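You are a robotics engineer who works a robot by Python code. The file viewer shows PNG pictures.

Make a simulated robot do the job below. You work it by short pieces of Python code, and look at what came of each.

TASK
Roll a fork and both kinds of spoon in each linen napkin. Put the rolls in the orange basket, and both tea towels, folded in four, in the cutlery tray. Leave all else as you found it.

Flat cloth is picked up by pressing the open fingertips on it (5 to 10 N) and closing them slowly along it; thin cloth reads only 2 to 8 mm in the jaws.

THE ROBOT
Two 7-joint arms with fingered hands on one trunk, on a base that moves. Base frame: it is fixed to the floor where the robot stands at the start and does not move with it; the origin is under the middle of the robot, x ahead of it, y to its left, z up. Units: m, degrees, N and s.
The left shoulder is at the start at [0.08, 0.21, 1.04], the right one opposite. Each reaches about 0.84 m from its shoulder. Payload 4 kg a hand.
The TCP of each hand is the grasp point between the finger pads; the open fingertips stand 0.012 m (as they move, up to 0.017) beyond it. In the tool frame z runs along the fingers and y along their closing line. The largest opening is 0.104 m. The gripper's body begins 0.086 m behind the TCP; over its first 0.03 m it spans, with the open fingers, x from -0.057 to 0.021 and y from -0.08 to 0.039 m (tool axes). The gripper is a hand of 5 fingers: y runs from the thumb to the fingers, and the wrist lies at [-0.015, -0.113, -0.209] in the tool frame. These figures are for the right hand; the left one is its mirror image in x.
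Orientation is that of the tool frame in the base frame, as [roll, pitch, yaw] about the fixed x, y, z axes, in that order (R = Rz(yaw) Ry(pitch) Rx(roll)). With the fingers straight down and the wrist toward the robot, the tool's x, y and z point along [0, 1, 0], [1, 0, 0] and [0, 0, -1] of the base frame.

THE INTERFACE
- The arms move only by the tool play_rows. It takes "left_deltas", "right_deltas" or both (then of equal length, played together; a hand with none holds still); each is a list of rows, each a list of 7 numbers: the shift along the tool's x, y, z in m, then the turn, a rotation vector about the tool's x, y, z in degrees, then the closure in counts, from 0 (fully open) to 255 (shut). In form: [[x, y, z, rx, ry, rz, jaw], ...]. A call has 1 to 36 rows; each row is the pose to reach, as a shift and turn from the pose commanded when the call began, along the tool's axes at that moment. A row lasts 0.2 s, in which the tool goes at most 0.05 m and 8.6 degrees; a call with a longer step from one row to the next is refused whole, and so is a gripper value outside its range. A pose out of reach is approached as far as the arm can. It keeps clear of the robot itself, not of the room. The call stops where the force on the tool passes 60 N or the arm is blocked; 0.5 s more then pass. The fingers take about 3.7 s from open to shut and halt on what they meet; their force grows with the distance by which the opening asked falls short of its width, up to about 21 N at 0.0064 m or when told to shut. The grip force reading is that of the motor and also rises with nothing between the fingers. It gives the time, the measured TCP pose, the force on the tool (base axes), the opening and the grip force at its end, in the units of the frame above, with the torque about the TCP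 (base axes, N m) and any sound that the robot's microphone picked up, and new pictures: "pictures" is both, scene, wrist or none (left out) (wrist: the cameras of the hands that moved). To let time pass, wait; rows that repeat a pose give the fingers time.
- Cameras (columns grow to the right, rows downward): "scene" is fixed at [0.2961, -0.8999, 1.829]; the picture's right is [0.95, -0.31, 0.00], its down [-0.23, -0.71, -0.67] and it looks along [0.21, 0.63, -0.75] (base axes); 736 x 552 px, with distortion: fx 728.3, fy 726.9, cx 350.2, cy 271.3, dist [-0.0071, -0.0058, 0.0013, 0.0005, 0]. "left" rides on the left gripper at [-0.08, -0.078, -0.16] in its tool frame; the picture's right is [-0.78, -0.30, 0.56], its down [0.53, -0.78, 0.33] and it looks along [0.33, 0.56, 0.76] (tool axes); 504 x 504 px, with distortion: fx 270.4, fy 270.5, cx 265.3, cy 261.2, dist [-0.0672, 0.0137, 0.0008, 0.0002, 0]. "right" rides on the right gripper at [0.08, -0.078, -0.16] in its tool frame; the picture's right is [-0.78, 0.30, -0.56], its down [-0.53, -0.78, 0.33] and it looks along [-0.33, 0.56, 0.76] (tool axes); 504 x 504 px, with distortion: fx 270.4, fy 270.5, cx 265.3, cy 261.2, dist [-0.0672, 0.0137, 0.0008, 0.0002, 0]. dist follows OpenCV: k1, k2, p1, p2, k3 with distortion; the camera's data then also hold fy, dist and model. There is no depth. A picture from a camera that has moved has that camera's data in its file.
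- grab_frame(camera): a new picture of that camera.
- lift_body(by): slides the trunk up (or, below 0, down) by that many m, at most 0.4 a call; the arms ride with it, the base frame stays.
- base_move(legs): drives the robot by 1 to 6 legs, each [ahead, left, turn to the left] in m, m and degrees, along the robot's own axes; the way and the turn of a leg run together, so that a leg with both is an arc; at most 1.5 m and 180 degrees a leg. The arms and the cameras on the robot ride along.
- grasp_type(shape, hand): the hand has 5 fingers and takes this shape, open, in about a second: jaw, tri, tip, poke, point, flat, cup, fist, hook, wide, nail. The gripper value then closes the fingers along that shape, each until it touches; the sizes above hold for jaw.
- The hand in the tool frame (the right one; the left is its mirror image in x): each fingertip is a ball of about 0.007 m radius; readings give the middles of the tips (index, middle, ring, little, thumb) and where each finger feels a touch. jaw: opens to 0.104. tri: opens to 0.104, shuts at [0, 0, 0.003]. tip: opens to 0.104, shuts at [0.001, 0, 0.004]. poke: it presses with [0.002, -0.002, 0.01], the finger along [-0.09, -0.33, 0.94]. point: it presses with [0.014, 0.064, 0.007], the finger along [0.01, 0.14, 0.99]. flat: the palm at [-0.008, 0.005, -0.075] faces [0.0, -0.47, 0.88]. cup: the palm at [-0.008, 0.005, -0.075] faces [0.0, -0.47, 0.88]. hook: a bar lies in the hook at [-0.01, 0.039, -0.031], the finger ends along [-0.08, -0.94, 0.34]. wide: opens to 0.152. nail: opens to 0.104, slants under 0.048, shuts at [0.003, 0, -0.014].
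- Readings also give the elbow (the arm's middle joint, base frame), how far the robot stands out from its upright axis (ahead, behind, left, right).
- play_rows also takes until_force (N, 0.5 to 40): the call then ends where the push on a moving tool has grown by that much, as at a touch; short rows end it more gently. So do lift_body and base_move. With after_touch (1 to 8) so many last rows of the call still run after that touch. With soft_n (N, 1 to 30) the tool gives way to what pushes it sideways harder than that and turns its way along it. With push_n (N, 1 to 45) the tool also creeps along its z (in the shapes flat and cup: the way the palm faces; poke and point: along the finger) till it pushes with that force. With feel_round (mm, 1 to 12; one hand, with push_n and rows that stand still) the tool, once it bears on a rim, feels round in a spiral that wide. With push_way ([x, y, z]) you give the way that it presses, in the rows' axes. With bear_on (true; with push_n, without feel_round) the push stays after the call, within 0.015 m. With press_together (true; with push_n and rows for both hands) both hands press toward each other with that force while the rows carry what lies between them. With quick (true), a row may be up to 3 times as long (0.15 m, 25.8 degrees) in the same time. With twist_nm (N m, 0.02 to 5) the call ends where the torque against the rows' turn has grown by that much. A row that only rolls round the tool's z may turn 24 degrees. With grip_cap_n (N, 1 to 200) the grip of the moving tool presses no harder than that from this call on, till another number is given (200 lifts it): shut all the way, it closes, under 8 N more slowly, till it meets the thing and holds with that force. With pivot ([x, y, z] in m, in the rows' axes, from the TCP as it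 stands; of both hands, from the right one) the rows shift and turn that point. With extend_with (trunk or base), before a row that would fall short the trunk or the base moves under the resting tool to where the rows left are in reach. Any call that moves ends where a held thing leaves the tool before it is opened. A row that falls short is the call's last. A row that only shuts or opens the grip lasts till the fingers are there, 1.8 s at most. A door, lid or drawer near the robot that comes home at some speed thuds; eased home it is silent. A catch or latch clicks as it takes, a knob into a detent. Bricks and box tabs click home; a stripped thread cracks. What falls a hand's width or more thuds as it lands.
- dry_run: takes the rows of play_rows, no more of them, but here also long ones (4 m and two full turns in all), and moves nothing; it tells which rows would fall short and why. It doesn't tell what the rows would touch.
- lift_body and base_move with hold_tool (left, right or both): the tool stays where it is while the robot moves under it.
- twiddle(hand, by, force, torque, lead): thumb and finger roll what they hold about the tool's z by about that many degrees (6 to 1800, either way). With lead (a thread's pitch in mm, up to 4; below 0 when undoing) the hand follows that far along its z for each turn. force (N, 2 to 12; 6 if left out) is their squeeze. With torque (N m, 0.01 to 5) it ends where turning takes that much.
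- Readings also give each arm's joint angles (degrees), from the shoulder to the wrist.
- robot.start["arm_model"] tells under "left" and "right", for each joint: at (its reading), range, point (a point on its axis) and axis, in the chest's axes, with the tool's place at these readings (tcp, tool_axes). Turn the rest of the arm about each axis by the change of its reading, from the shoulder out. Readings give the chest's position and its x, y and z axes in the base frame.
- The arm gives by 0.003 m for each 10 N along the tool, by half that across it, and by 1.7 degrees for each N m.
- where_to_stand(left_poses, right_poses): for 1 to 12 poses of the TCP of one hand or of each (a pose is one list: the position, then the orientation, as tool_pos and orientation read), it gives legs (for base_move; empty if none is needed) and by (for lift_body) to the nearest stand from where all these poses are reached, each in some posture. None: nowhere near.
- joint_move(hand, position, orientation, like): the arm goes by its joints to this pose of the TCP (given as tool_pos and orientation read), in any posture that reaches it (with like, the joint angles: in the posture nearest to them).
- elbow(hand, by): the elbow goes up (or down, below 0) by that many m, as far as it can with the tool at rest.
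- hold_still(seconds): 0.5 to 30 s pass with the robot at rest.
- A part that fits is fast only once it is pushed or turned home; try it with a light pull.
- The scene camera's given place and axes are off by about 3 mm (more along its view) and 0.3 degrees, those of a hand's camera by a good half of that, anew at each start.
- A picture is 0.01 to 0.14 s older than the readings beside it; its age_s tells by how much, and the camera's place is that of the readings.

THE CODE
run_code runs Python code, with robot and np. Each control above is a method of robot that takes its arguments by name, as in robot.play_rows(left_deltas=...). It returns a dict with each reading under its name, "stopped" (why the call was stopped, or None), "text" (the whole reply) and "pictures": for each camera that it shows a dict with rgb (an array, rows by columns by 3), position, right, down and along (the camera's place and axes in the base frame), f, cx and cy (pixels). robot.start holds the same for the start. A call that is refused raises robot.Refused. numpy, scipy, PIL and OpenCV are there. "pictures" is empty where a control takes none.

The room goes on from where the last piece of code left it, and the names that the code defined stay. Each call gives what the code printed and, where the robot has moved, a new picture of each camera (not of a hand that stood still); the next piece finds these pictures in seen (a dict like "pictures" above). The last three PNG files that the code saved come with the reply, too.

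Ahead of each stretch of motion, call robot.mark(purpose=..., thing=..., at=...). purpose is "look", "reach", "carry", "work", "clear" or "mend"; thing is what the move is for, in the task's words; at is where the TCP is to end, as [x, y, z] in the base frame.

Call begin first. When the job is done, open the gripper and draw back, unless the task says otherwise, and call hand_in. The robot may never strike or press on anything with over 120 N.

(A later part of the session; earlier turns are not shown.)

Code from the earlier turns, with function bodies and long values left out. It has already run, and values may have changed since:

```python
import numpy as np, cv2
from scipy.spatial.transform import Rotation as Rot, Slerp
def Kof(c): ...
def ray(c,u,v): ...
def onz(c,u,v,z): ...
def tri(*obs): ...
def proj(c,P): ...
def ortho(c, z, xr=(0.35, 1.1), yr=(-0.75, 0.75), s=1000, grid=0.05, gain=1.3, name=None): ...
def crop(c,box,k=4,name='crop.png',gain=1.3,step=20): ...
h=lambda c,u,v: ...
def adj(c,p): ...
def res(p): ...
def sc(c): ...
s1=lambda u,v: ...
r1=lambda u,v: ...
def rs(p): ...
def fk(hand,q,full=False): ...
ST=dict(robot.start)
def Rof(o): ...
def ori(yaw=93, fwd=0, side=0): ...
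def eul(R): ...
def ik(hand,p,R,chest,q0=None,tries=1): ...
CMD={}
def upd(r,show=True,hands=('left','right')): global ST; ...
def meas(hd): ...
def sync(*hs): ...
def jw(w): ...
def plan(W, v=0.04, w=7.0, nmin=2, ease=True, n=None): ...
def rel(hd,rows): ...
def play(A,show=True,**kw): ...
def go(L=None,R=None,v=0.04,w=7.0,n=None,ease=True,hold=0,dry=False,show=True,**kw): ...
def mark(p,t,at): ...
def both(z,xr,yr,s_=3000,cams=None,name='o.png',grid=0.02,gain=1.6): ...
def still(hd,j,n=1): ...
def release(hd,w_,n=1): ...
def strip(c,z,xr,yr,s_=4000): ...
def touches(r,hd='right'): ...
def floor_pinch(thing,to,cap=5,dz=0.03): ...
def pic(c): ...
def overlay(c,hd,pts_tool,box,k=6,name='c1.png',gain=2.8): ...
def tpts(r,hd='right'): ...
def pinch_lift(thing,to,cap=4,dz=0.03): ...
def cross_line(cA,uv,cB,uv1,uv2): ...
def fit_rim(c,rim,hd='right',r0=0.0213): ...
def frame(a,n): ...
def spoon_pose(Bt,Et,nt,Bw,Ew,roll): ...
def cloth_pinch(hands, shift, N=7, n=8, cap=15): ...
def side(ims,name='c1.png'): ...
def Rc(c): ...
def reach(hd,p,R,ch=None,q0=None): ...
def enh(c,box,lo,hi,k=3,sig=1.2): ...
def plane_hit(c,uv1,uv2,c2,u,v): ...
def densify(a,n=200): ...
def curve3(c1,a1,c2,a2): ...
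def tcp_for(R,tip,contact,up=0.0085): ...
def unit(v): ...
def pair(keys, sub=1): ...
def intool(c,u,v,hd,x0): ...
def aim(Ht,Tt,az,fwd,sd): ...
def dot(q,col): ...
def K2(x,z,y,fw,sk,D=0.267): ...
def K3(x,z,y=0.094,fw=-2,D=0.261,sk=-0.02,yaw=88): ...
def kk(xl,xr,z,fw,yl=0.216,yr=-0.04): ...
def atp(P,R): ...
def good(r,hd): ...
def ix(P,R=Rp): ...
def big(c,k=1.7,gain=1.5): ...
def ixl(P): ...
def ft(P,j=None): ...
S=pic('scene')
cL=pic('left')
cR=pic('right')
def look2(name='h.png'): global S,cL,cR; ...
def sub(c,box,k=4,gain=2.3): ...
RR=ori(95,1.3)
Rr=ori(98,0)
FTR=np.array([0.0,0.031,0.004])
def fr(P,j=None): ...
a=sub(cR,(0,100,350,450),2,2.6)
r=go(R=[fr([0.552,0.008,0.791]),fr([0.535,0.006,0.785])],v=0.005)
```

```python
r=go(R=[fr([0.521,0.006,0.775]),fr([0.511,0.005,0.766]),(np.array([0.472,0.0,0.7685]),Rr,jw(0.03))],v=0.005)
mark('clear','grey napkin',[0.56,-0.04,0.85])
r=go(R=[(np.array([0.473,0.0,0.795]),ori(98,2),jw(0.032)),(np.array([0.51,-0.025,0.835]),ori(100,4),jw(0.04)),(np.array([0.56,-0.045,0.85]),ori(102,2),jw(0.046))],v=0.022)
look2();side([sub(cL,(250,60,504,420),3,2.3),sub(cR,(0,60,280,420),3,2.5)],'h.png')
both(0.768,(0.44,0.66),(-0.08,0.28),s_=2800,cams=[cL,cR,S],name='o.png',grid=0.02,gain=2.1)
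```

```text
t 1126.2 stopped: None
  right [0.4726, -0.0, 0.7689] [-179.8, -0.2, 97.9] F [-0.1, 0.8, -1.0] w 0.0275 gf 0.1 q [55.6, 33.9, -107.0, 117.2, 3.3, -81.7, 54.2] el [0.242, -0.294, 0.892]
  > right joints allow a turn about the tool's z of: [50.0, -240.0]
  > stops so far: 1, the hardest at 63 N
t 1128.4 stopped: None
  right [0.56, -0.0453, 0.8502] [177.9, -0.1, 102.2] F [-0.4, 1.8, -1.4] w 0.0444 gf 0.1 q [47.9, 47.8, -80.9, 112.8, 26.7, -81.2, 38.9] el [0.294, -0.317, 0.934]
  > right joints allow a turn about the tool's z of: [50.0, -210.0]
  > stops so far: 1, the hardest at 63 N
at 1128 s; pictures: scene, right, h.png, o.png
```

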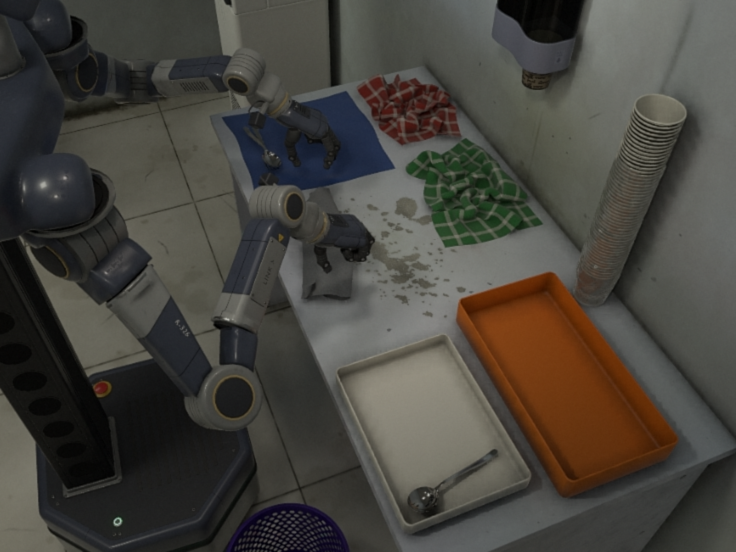

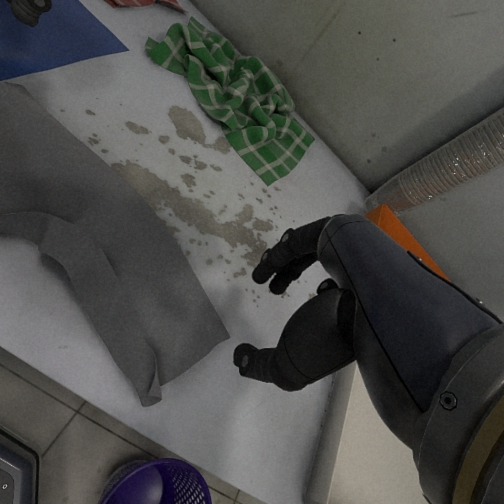

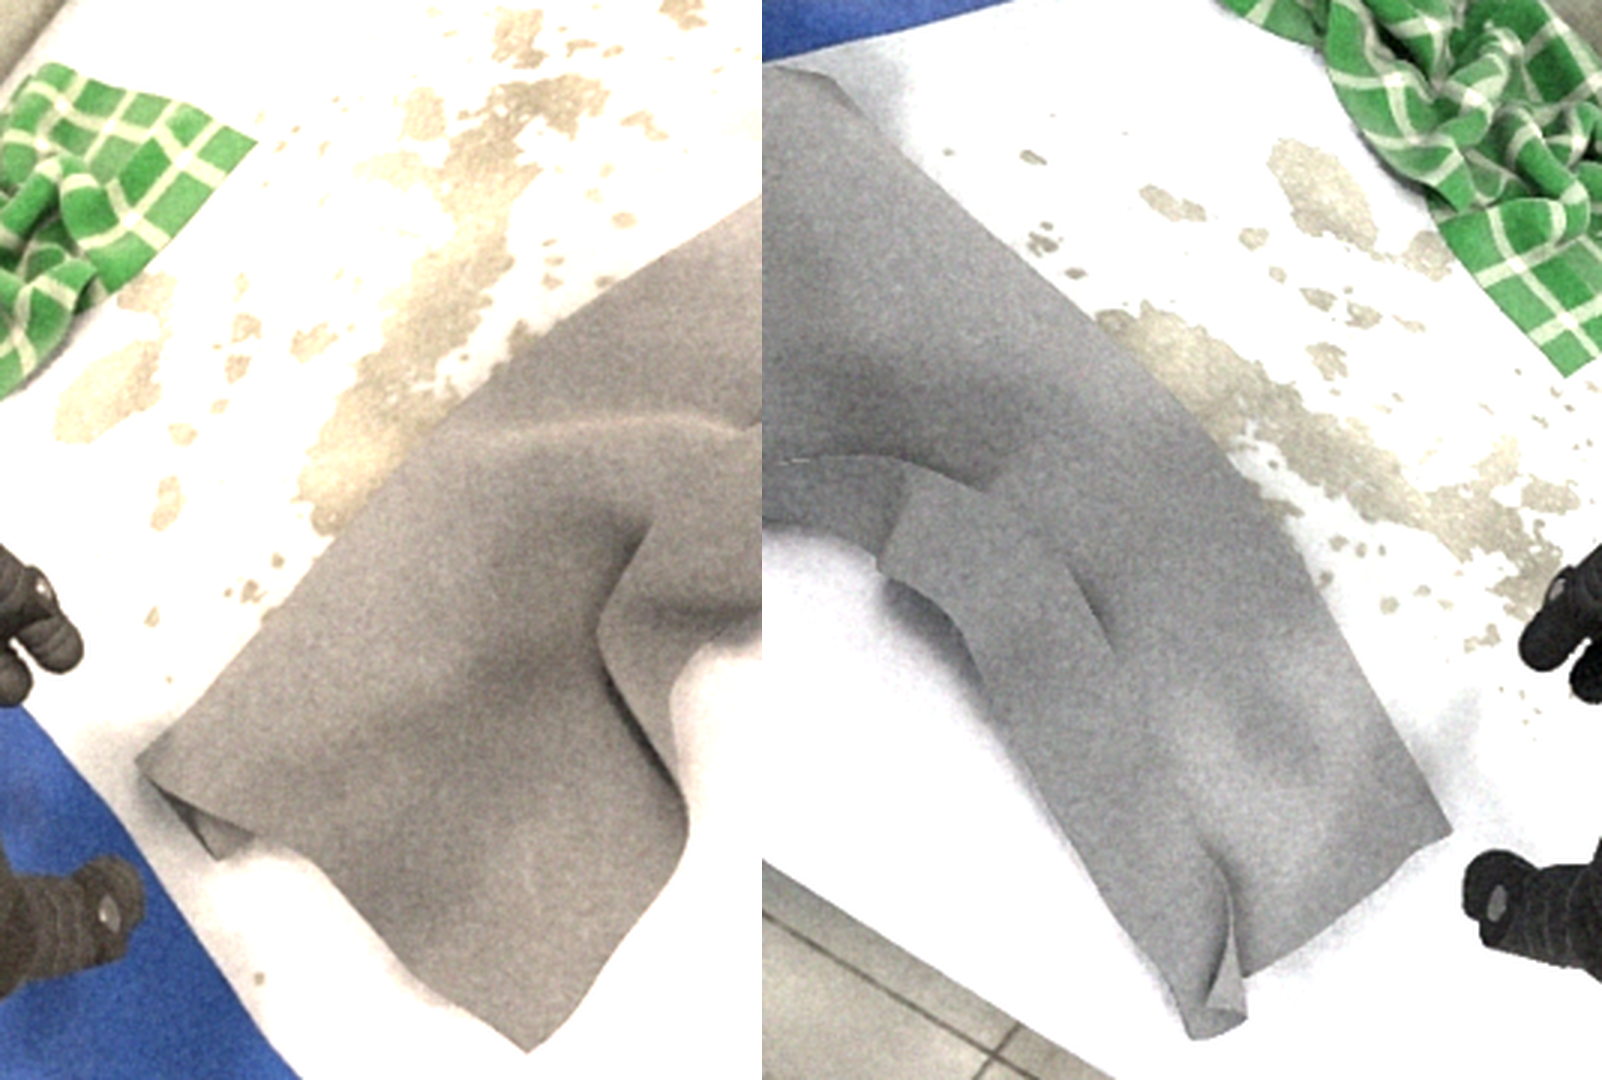

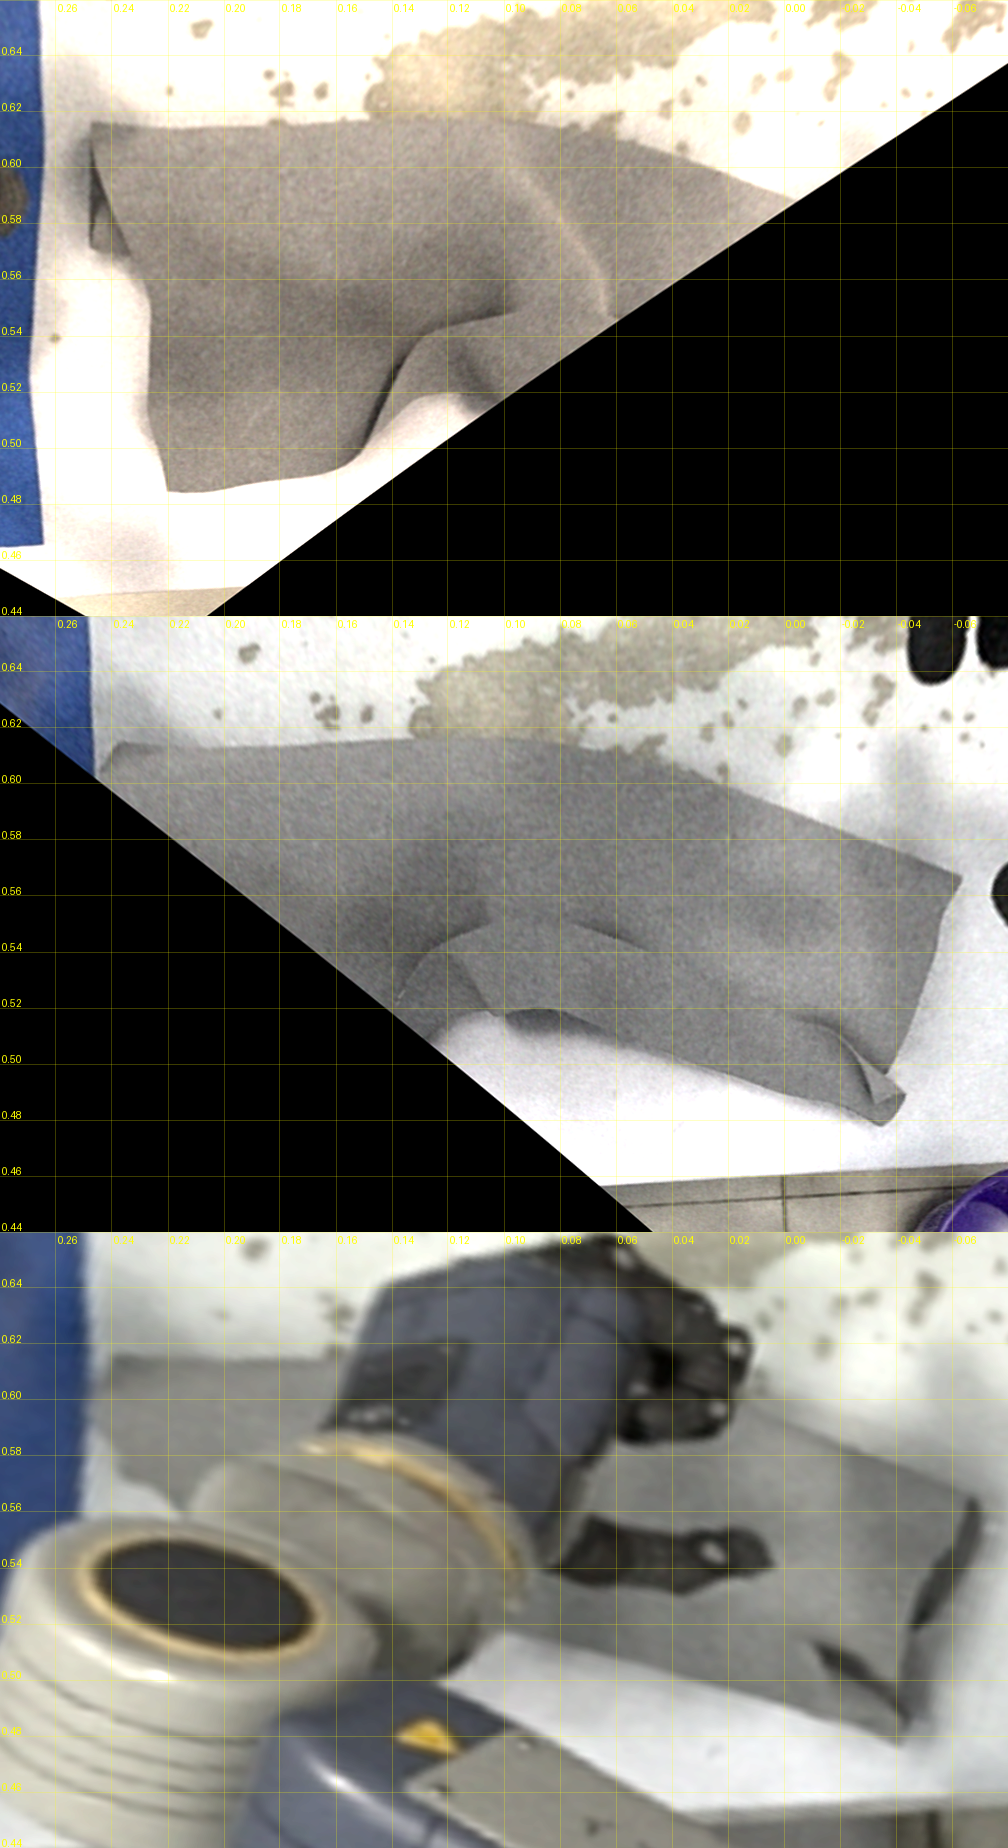

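```python
def reach_from(b,dz,hd,p,R,q0=None):
    bx,by,bh=ST['robot x, y, heading']
    T=Rot.from_euler('z',bh-b[2],degrees=True)
    pp=T.apply(np.array(p,float)-[b[0],b[1],dz])+[bx,by,0]
    return reach(hd,pp,T*R,q0=q0)
for b in [(0.25,0.10,-15),(0.25,0.10,-22),(0.28,0.10,-18)]:
  for dz in [0,-0.06]:
    for (x,z,fw) in [(0.905,0.83,20),(0.88,0.775,20),(0.80,0.775,5)]:
        print(b,dz,x,reach_from(b,dz,'left',[x-0.006,-0.21,z],ori(70,fw))[:3],reach_from(b,dz,'right',[x+0.006,-0.48,z],ori(72,fw))[:3])
print(onz(S,65,496,0.3),onz(S,120,477,0.3),onz(S,102,390,0.33))
crop(S,(0,230,420,552),k=4,name='c.png',gain=2.6,step=20)
```

```text
(0.25, 0.1, -15) 0 0.905 ([-22, 66, -56, 30, 0, -47, 64], np.float64(0.0), 28) ([28, 68, -50, 22, 62, -27, -18], np.float64(0.0), 20)
(0.25, 0.1, -15) 0 0.88 ([-24, 60, -55, 29, -7, -45, 71], np.float64(0.0), 27) ([31, 62, -53, 24, 67, -22, -23], np.float64(0.0), 22)
(0.25, 0.1, -15) 0 0.8 ([-23, 61, -59, 40, 12, -62, 62], np.float64(0.0), 38) ([42, 60, -57, 41, 52, -45, -8], np.float64(0.0), 39)
(0.25, 0.1, -15) -0.06 0.905 ([-19, 70, -56, 37, 5, -54, 58], np.float64(0.0), 35) ([31, 71, -50, 30, 54, -34, -9], np.float64(0.0), 28)
(0.25, 0.1, -15) -0.06 0.88 ([-20, 63, -56, 39, -2, -53, 65], np.float64(0.0), 37) ([35, 64, -54, 35, 55, -30, -9], np.float64(0.0), 33)
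(0.25, 0.1, -15) -0.06 0.8 ([-20, 66, -61, 47, 17, -69, 60], np.float64(0.0), 45) ([45, 64, -57, 48, 52, -52, -4], np.float64(0.0), 46)
(0.25, 0.1, -22) 0 0.905 ([-10, 61, -56, 43, -2, -54, 64], np.float64(0.0), 41) ([10, 77, -35, 2, 72, -22, -43], np.float64(0.0528), 0)
(0.25, 0.1, -22) 0 0.88 ([-12, 54, -55, 42, -10, -51, 70], np.float64(0.0), 40) ([12, 69, -34, 2, 77, -19, -50], np.float64(0.0088), 0)
(0.25, 0.1, -22) 0 0.8 ([-12, 57, -60, 51, 10, -67, 64], np.float64(0.0), 48) ([29, 64, -55, 31, 55, -42, -11], np.float64(0.0), 29)
(0.25, 0.1, -22) -0.06 0.905 ([-8, 65, -56, 49, 3, -60, 59], np.float64(0.0), 47) ([16, 76, -46, 13, 61, -30, -20], np.float64(0.0), 11)
(0.25, 0.1, -22) -0.06 0.88 ([-9, 58, -56, 50, -4, -59, 64], np.float64(0.0), 48) ([21, 68, -51, 22, 61, -27, -18], np.float64(0.0), 20)
(0.25, 0.1, -22) -0.06 0.8 ([-9, 63, -63, 57, 16, -74, 63], np.float64(0.0), 41) ([32, 67, -55, 39, 53, -50, -6], np.float64(0.0), 37)
(0.28, 0.1, -18) 0 0.905 ([-15, 60, -56, 45, -4, -56, 65], np.float64(0.0), 43) ([30, 65, -54, 31, 57, -28, -11], np.float64(0.0), 29)
(0.28, 0.1, -18) 0 0.88 ([-18, 54, -55, 43, -11, -53, 72], np.float64(0.0), 41) ([34, 59, -58, 32, 61, -23, -15], np.float64(0.0), 30)
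(0.28, 0.1, -18) 0 0.8 ([-18, 57, -60, 51, 9, -69, 66], np.float64(0.0), 46) ([44, 58, -59, 47, 51, -46, -7], np.float64(0.0), 45)
(0.28, 0.1, -18) -0.06 0.905 ([-13, 65, -57, 50, 2, -63, 61], np.float64(0.0), 48) ([33, 68, -52, 38, 52, -37, -5], np.float64(0.0), 36)
(0.28, 0.1, -18) -0.06 0.88 ([-15, 58, -57, 51, -5, -61, 66], np.float64(0.0), 49) ([37, 62, -56, 42, 52, -32, -6], np.float64(0.0), 40)
(0.28, 0.1, -18) -0.06 0.8 ([-15, 63, -64, 57, 16, -76, 65], np.float64(0.0), 39) ([45, 62, -58, 53, 51, -54, -3], np.float64(0.0), 51)
[-0.09108632 -0.04503646  0.3       ] [ 0.02978023 -0.03722274  0.3       ] [0.01857282 0.1870686  0.33      ]
at 1128 s; pictures: c.png
```

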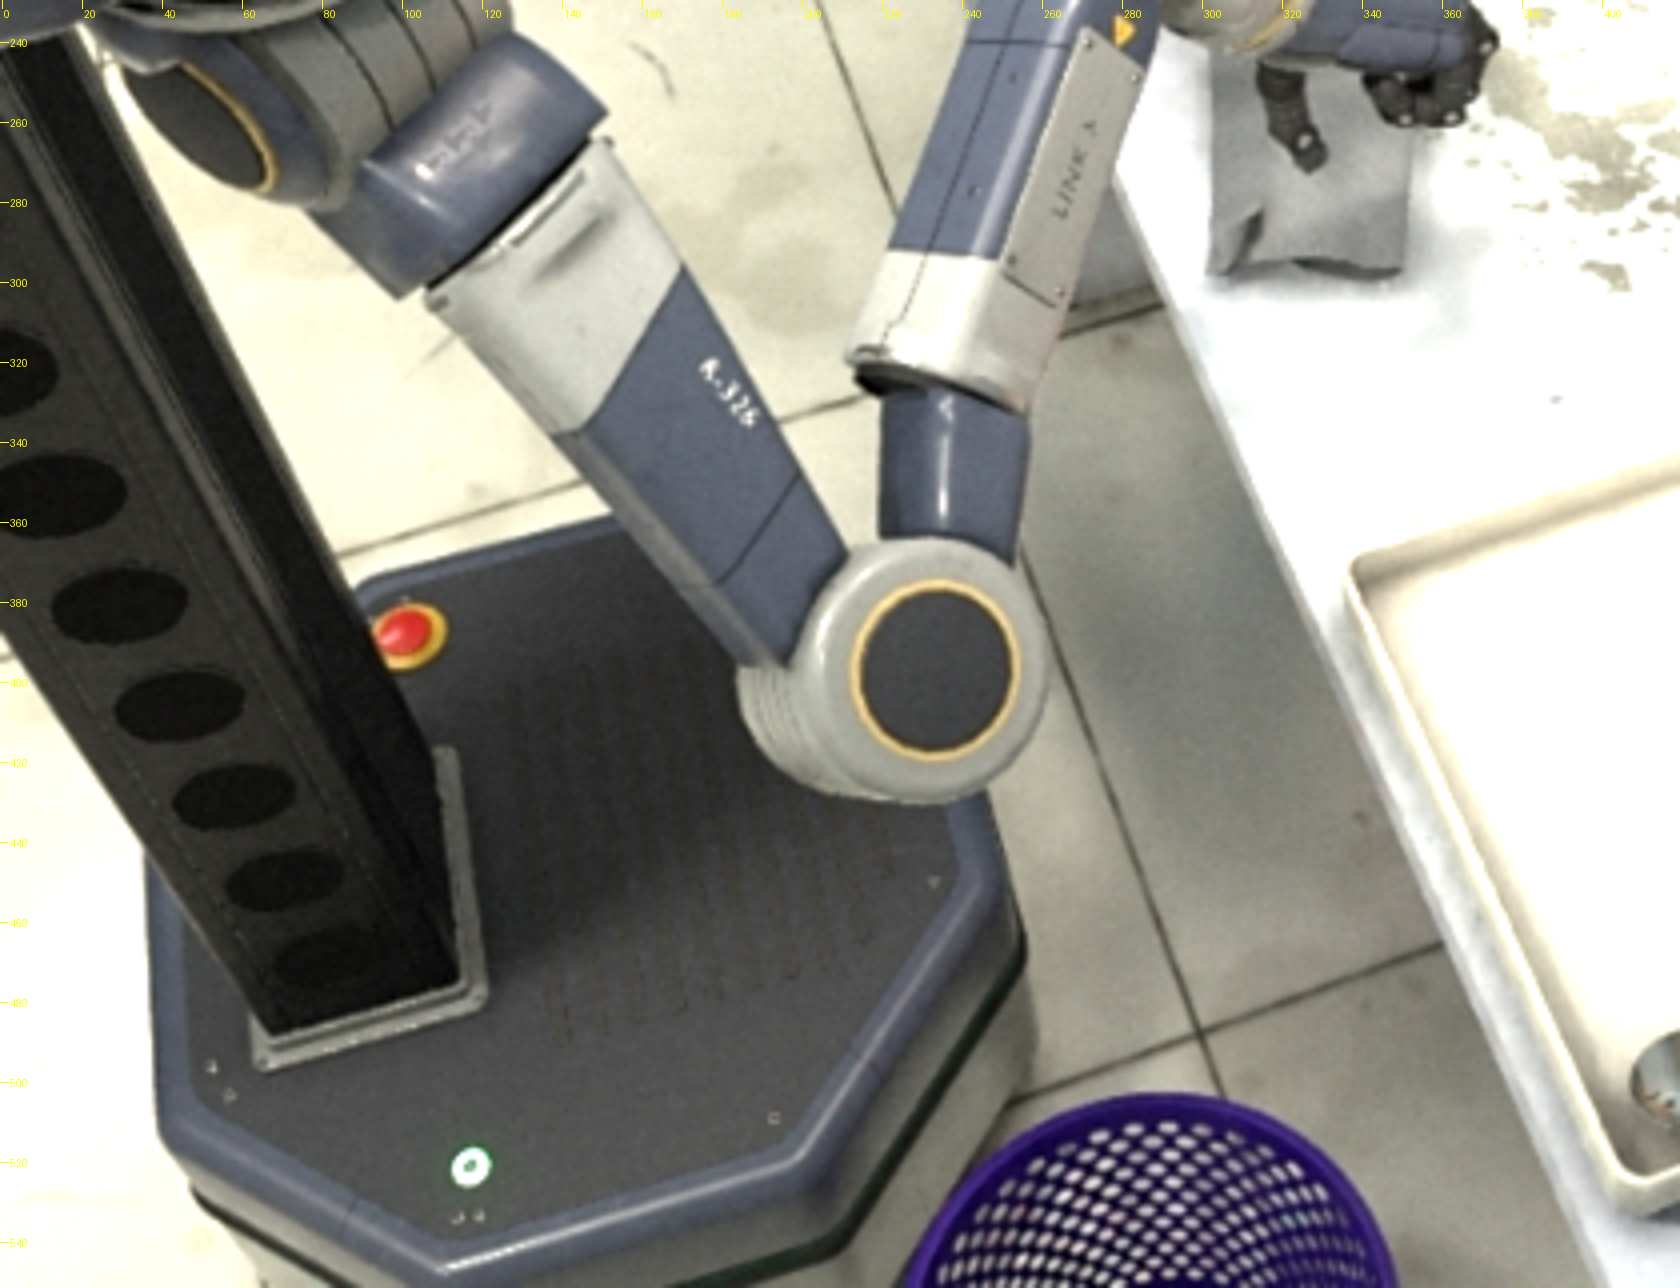

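```python
RL=ori(88,1.3);RR=ori(76,1.3)
pL=np.array([0.594,0.2375,0.770]);pR=np.array([0.549,-0.038,0.770])
mark('reach','grey roll',list(pL))
Lw=[(pL+[0,0,0.04],RL,jw(0.051)),(pL,RL,None)];Rw=[(pR+[0,0,0.04],RR,jw(0.056)),(pR,RR,None)]
r=go(L=Lw,R=Rw,v=0.014,hold=1)
look2();side([sub(cL,(180,120,504,440),3,2.3),sub(cR,(20,120,330,440),3,2.5)],'h.png')
both(0.76,(0.46,0.66),(-0.08,0.28),s_=2800,cams=[cL,cR,S],name='o.png',grid=0.02,gain=2.1)
```

```text
t 1130.5 stopped: None
  left [0.5937, 0.2373, 0.7695] [178.5, 0.1, 87.9] F [-1.1, 0.0, 2.8] w 0.0502 gf 0.0 q [55.4, 41.8, -87.6, 100.4, 18.4, -68.8, 40.2] el [0.256, 0.455, 0.914]
  right [0.5488, -0.0377, 0.7698] [178.7, -0.2, 75.8] F [-0.3, 1.3, 0.1] w 0.055 gf 0.0 q [41.4, 35.5, -88.3, 105.0, 0.8, -88.4, 66.7] el [0.278, -0.271, 0.893]
  > left joints allow a turn about the tool's z of: [200.0, -80.0]
  > right joints allow a turn about the tool's z of: [40.0, -230.0]
  > stops so far: 1, the hardest at 63 N
at 1131 s; pictures: scene, right, left, h.png, o.png
```

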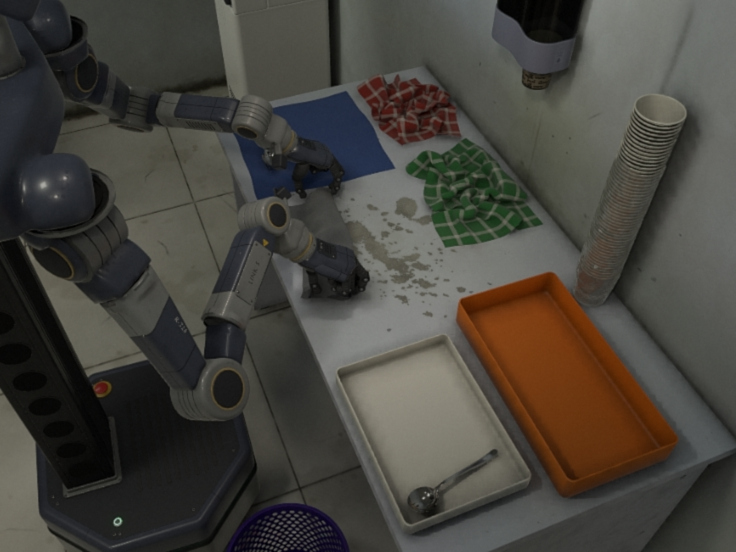

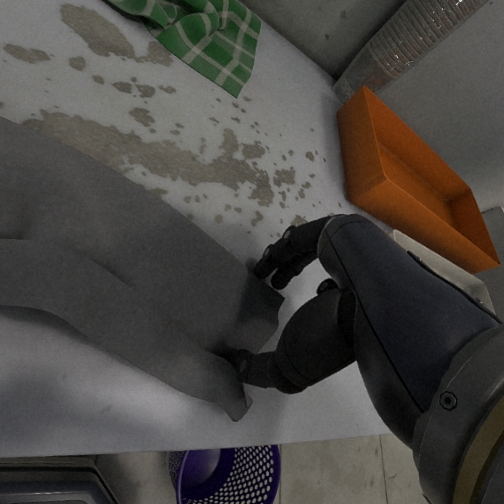

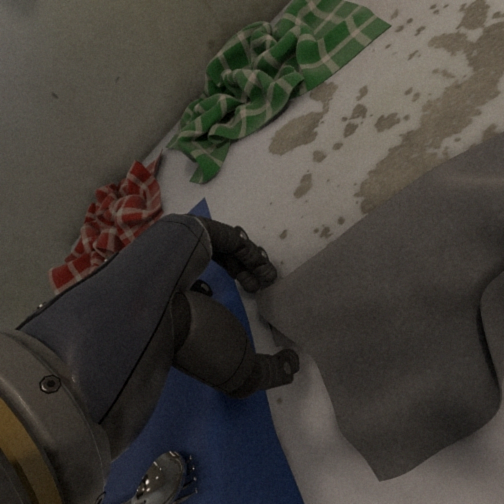

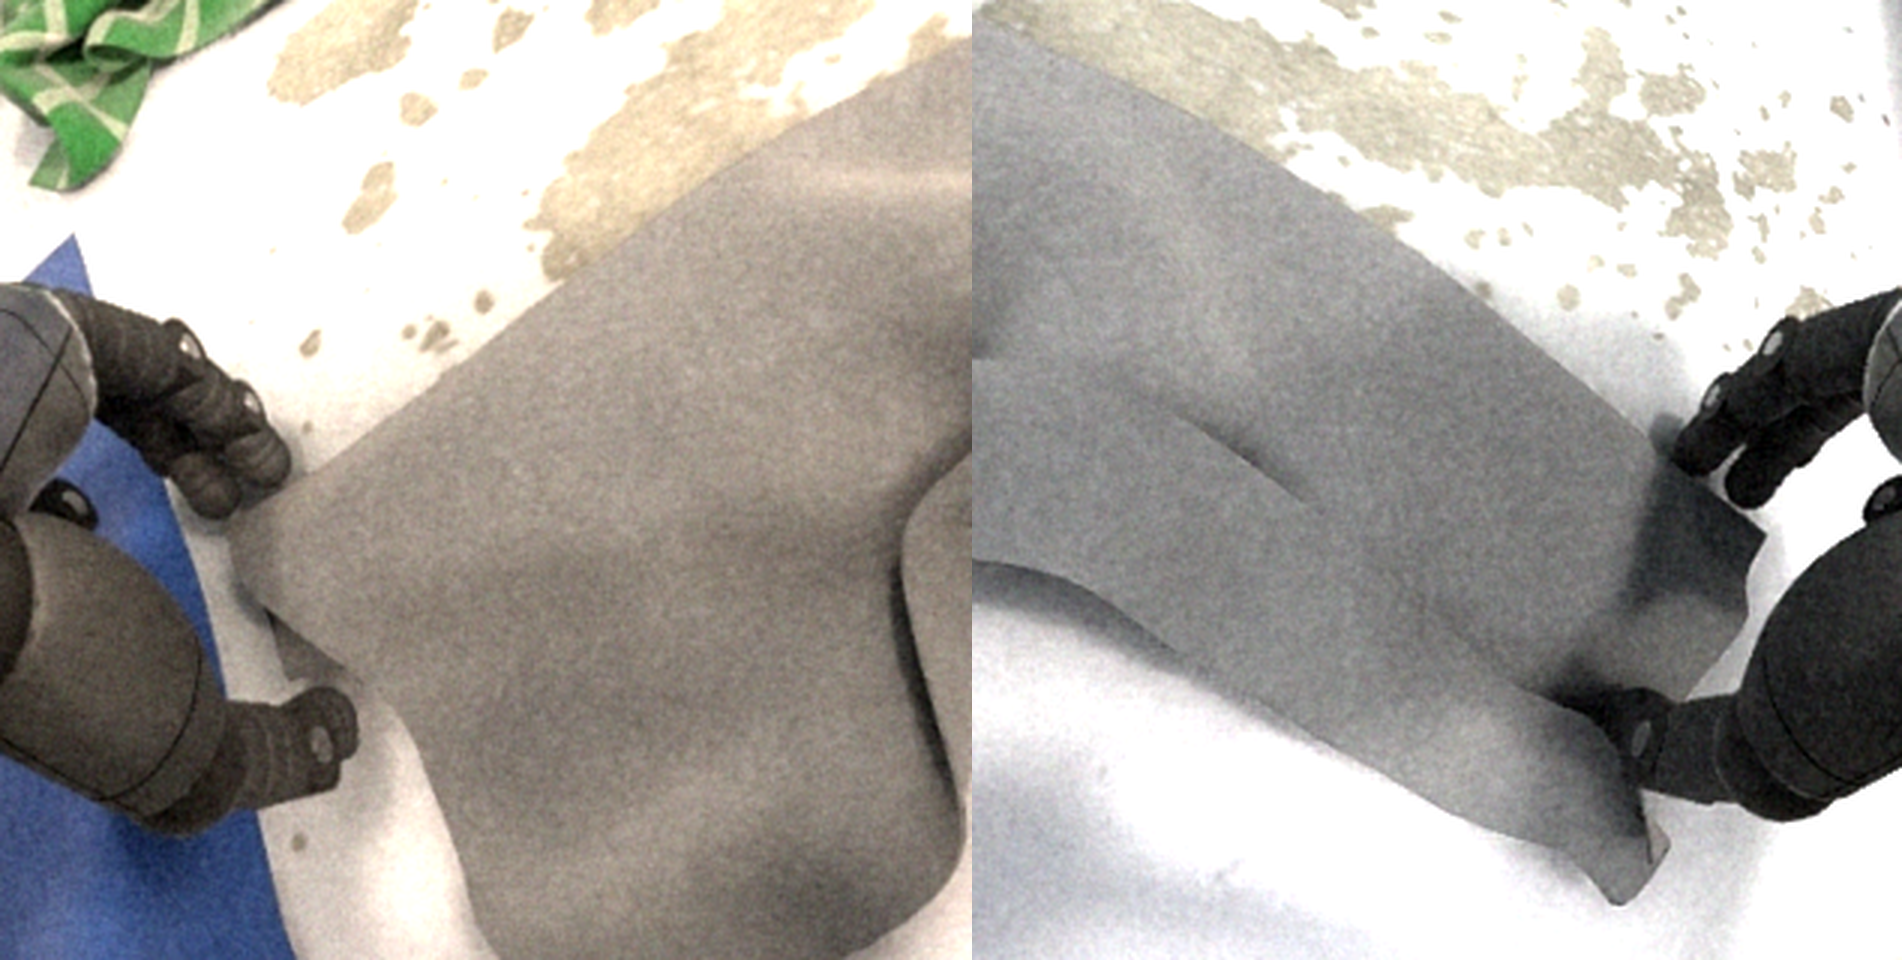

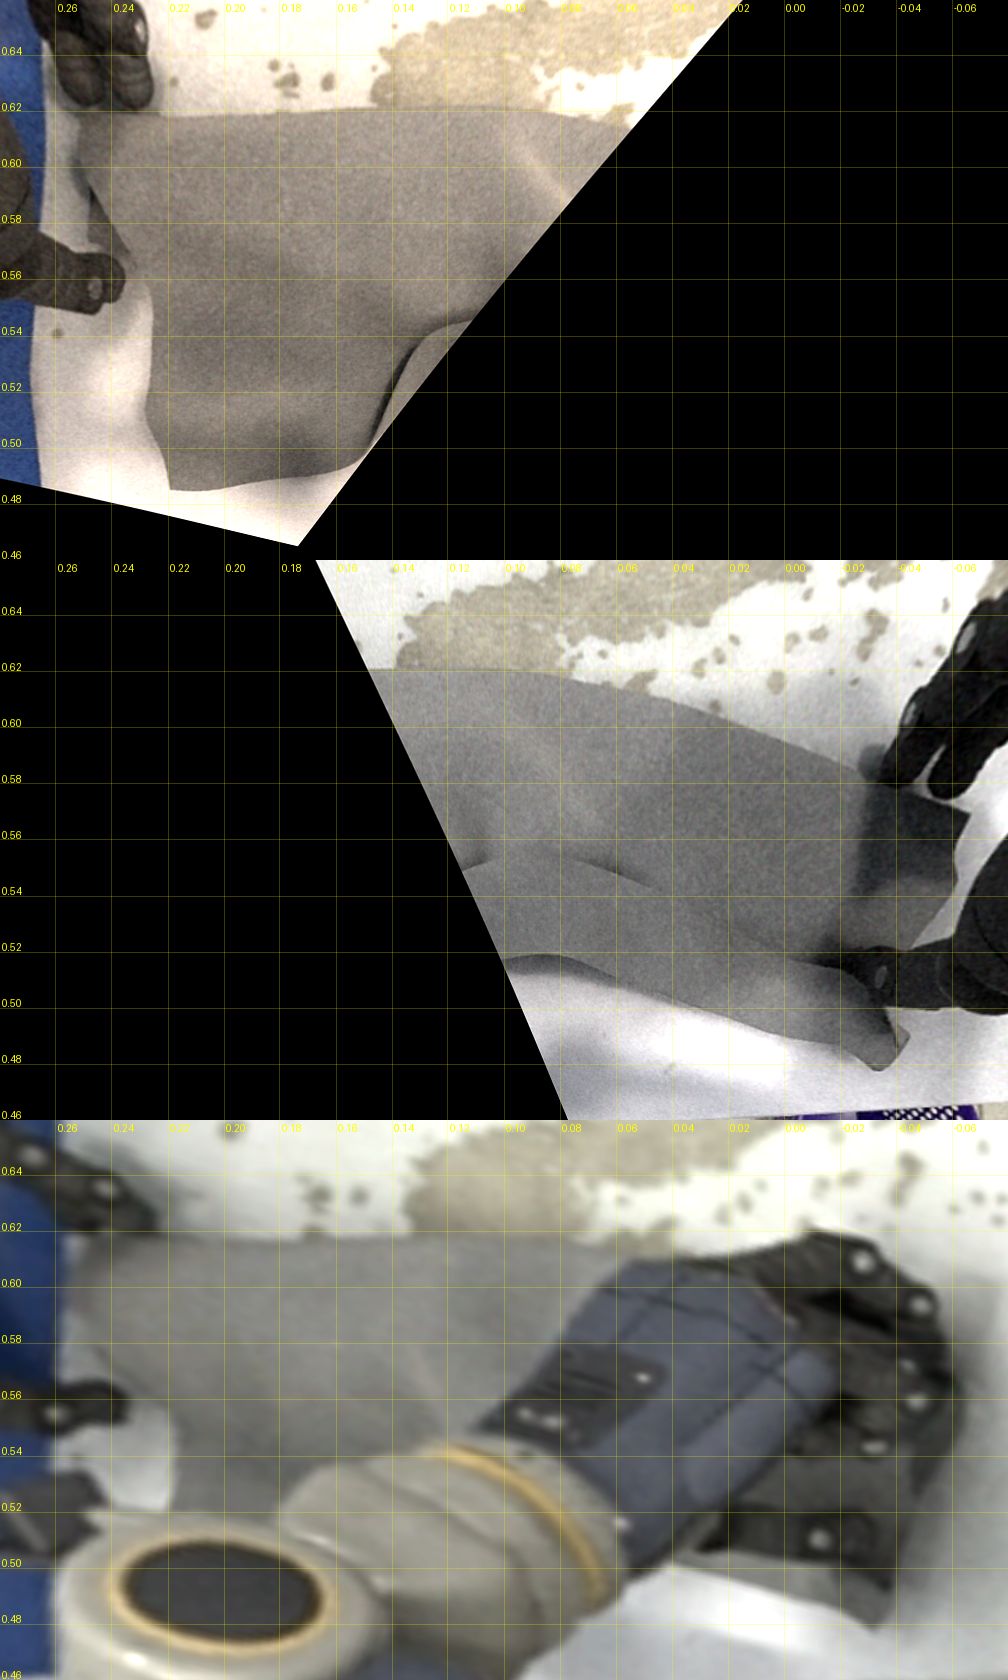

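```python
r=go(L=[(np.array([0.5935,0.235,0.7655]),RL,None)],R=[(np.array([0.549,-0.037,0.7655]),RR,None)],v=0.004,show=False)
mark('work','grey roll: pinch both ends',[0.5935,0.235,0.762])
r=cloth_pinch(('left','right'),[0,0,0],N=7,n=12,cap=16)
print(good(r,'left'),good(r,'right'))
look2();side([sub(cL,(180,120,504,440),3,2.3),sub(cR,(20,120,330,440),3,2.5)],'h.png')
```

```text
t 1132.4 stopped: None
  left [0.5932, 0.2348, 0.7624] [178.4, 0.2, 87.9] F [-0.3, -0.8, 8.0] w 0.0504 gf 0.1 q [55.4, 40.8, -88.2, 99.5, 17.4, -67.7, 40.4] el [0.254, 0.452, 0.911]
  right [0.549, -0.0366, 0.7626] [178.8, -0.3, 75.8] F [-0.1, 1.1, 7.1] w 0.055 gf 0.1 q [41.7, 34.8, -88.8, 103.9, 0.3, -87.1, 66.8] el [0.275, -0.269, 0.891]
  > left_mean force: [-0.75, -0.42, 2.81]
  > left_touch: [-, -, -, -, [-0.0035, -0.0363, 0.0111]]
  > right_mean force: [-0.55, 1.04, 4.12]
  > left joints allow a turn about the tool's z of: [190.0, -80.0]
  > right joints allow a turn about the tool's z of: [50.0, -230.0]
  > stops so far: 1, the hardest at 63 N
t 1139.3 stopped: None
  left [0.5941, 0.234, 0.7621] [178.2, 0.2, 87.9] F [-1.1, -0.1, 7.2] w 0.0084 gf 16.2 q [55.2, 40.6, -88.0, 99.4, 16.9, -67.5, 40.4] el [0.254, 0.451, 0.909]
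  right [0.55, -0.0376, 0.7611] [178.3, -0.2, 75.8] F [0.9, 0.2, 7.3] w 0.0079 gf 15.9 q [42.1, 34.5, -89.2, 103.8, -0.6, -86.6, 66.8] el [0.273, -0.269, 0.89]
  > left_mean force: [-0.52, -0.18, 6.88]
  > right_mean force: [0.28, 0.75, 6.7]
  > right_touch: [[0.0064, 0.0125, 0.0114], -, -, -, -]
  > left joints allow a turn about the tool's z of: [190.0, -80.0]
  > right joints allow a turn about the tool's z of: [50.0, -230.0]
  > stops so far: 1, the hardest at 63 N
left [[-0.0079, 0.0095, 0.0029], [0.0093, 0.008, 0.0013], [0.0253, -0.004, -0.064], [0.0367, -0.0055, -0.0697], [-0.001, -0.0034, -0.0004]]
right [[0.0089, 0.0117, 0.0034], [-0.0092, 0.0096, 0.003], [-0.0253, -0.0039, -0.0653], [-0.0367, -0.0061, -0.0702], [0.001, -0.0047, 0.001]]
(0.015, 0.015) (0.0177, 0.0184)
at 1139 s; pictures: scene, right, left, h.png
```

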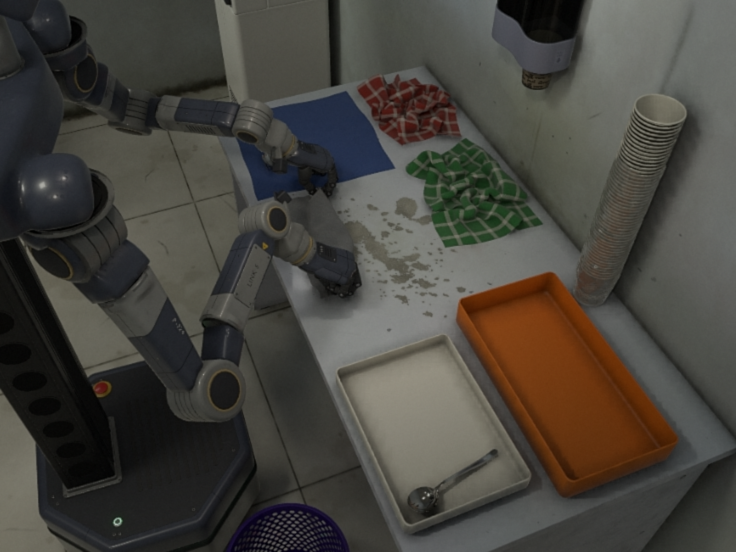

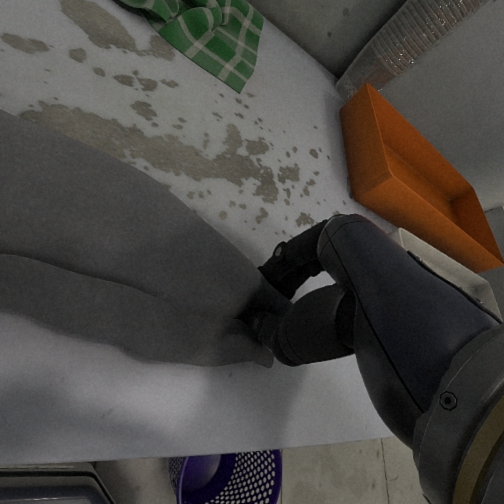

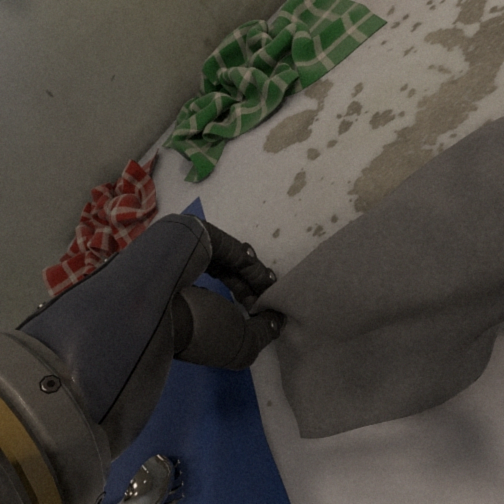

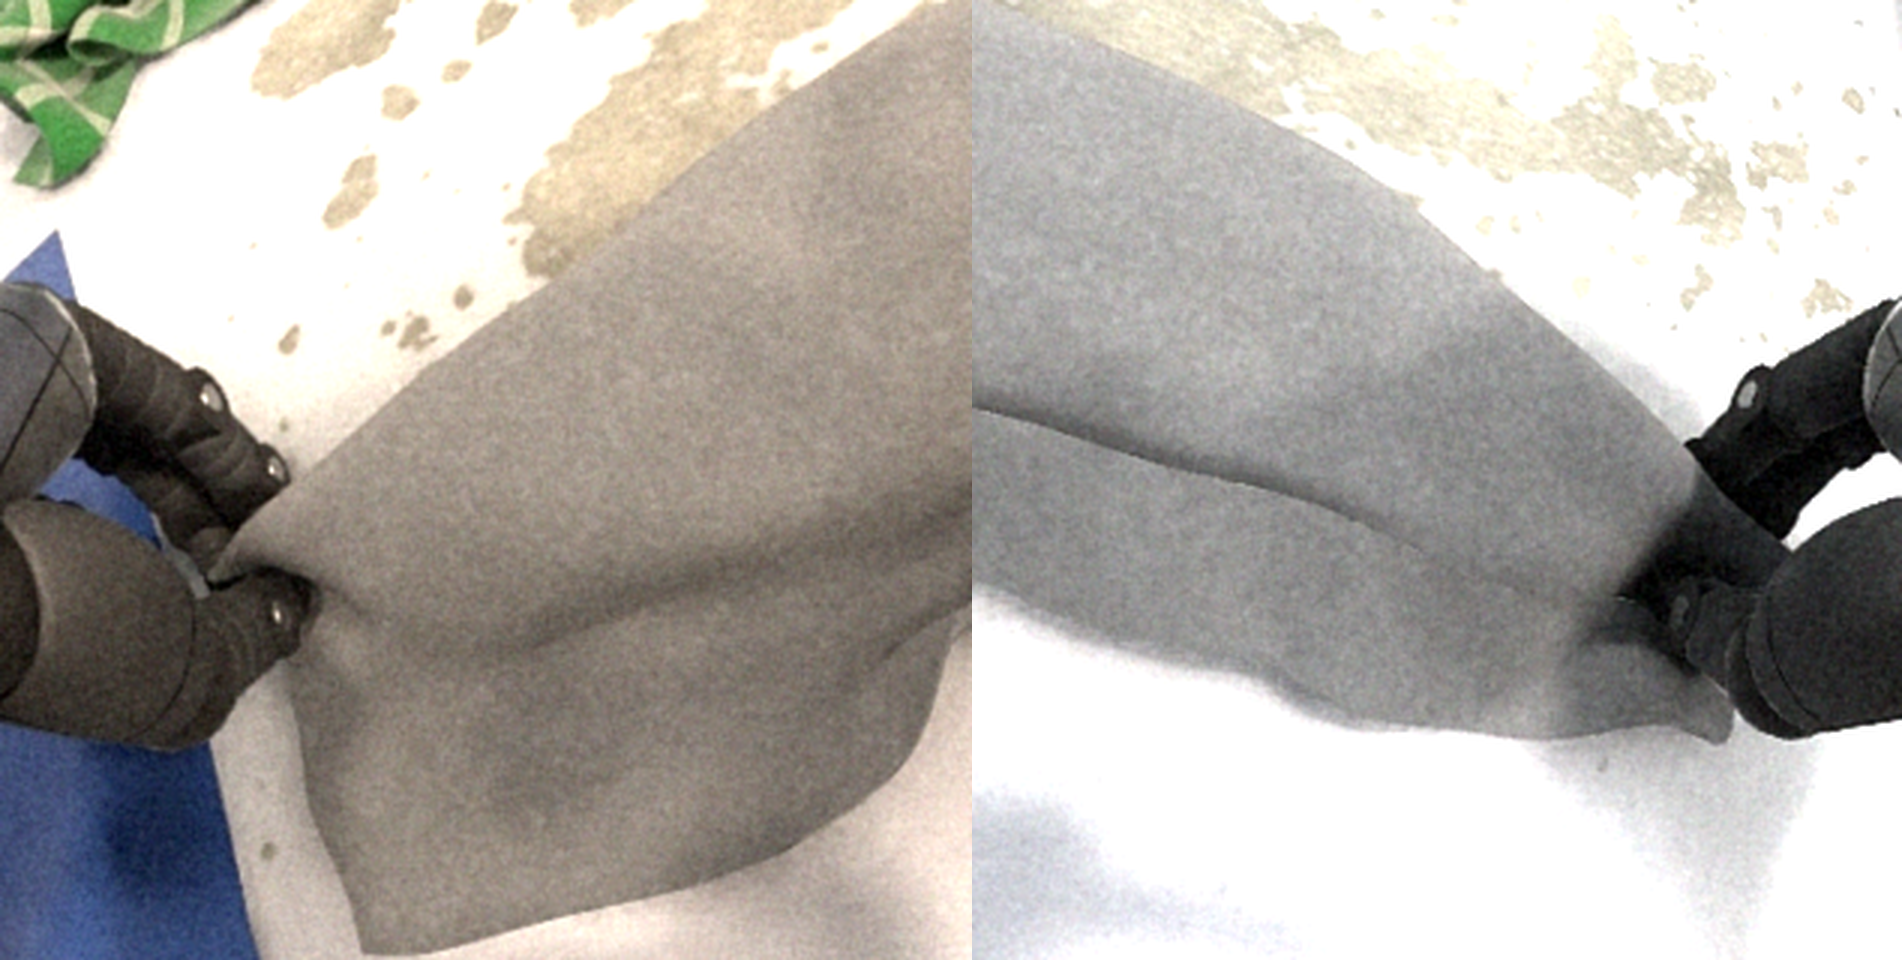

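```python
mark('carry','grey roll',[0.60,0.23,0.85])
r=go(L=[(np.array([0.594,0.2335,0.778]),RL,None)],R=[(np.array([0.551,-0.0365,0.778]),ori(76,3),None)],v=0.005,show=False)
sync();print(CMD['left'][0],CMD['right'][0],good(r,'left'),good(r,'right'))
r=go(L=[(np.array([0.594,0.232,0.80]),RL,None)],R=[(np.array([0.556,-0.0355,0.80]),ori(77,6),None)],v=0.005,hold=2)
print(good(r,'left'),good(r,'right'))
look2();side([sub(cL,(180,120,504,440),3,2.3),sub(cR,(20,120,330,440),3,2.5)],'h.png')
```

```text
[0.5932 0.234  0.7751] [ 0.5501 -0.0353  0.7739] (0.0128, 0.0149) (0.0177, 0.0177)
t 1143.1 stopped: None
  left [0.5939, 0.2318, 0.8001] [178.8, 0.1, 87.9] F [-0.2, -0.3, 0.2] w 0.0044 gf 15.9 q [52.0, 44.1, -83.0, 103.1, 20.9, -74.5, 40.5] el [0.271, 0.455, 0.921]
  right [0.5561, -0.036, 0.7999] [173.9, 0.2, 76.9] F [0.3, 1.1, -1.4] w 0.0077 gf 15.6 q [39.5, 36.6, -86.8, 108.4, -2.4, -90.7, 66.0] el [0.285, -0.269, 0.896]
  > left_mean force: [-0.07, -0.04, 0.12]
  > right_mean force: [0.22, 1.04, -1.41]
  > left joints allow a turn about the tool's z of: [200.0, -60.0]
  > right joints allow a turn about the tool's z of: [40.0, -240.0]
  > stops so far: 1, the hardest at 63 N
(0.0128, 0.0149) (0.0177, 0.0179)
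at 1143 s; pictures: scene, right, left, h.png
```

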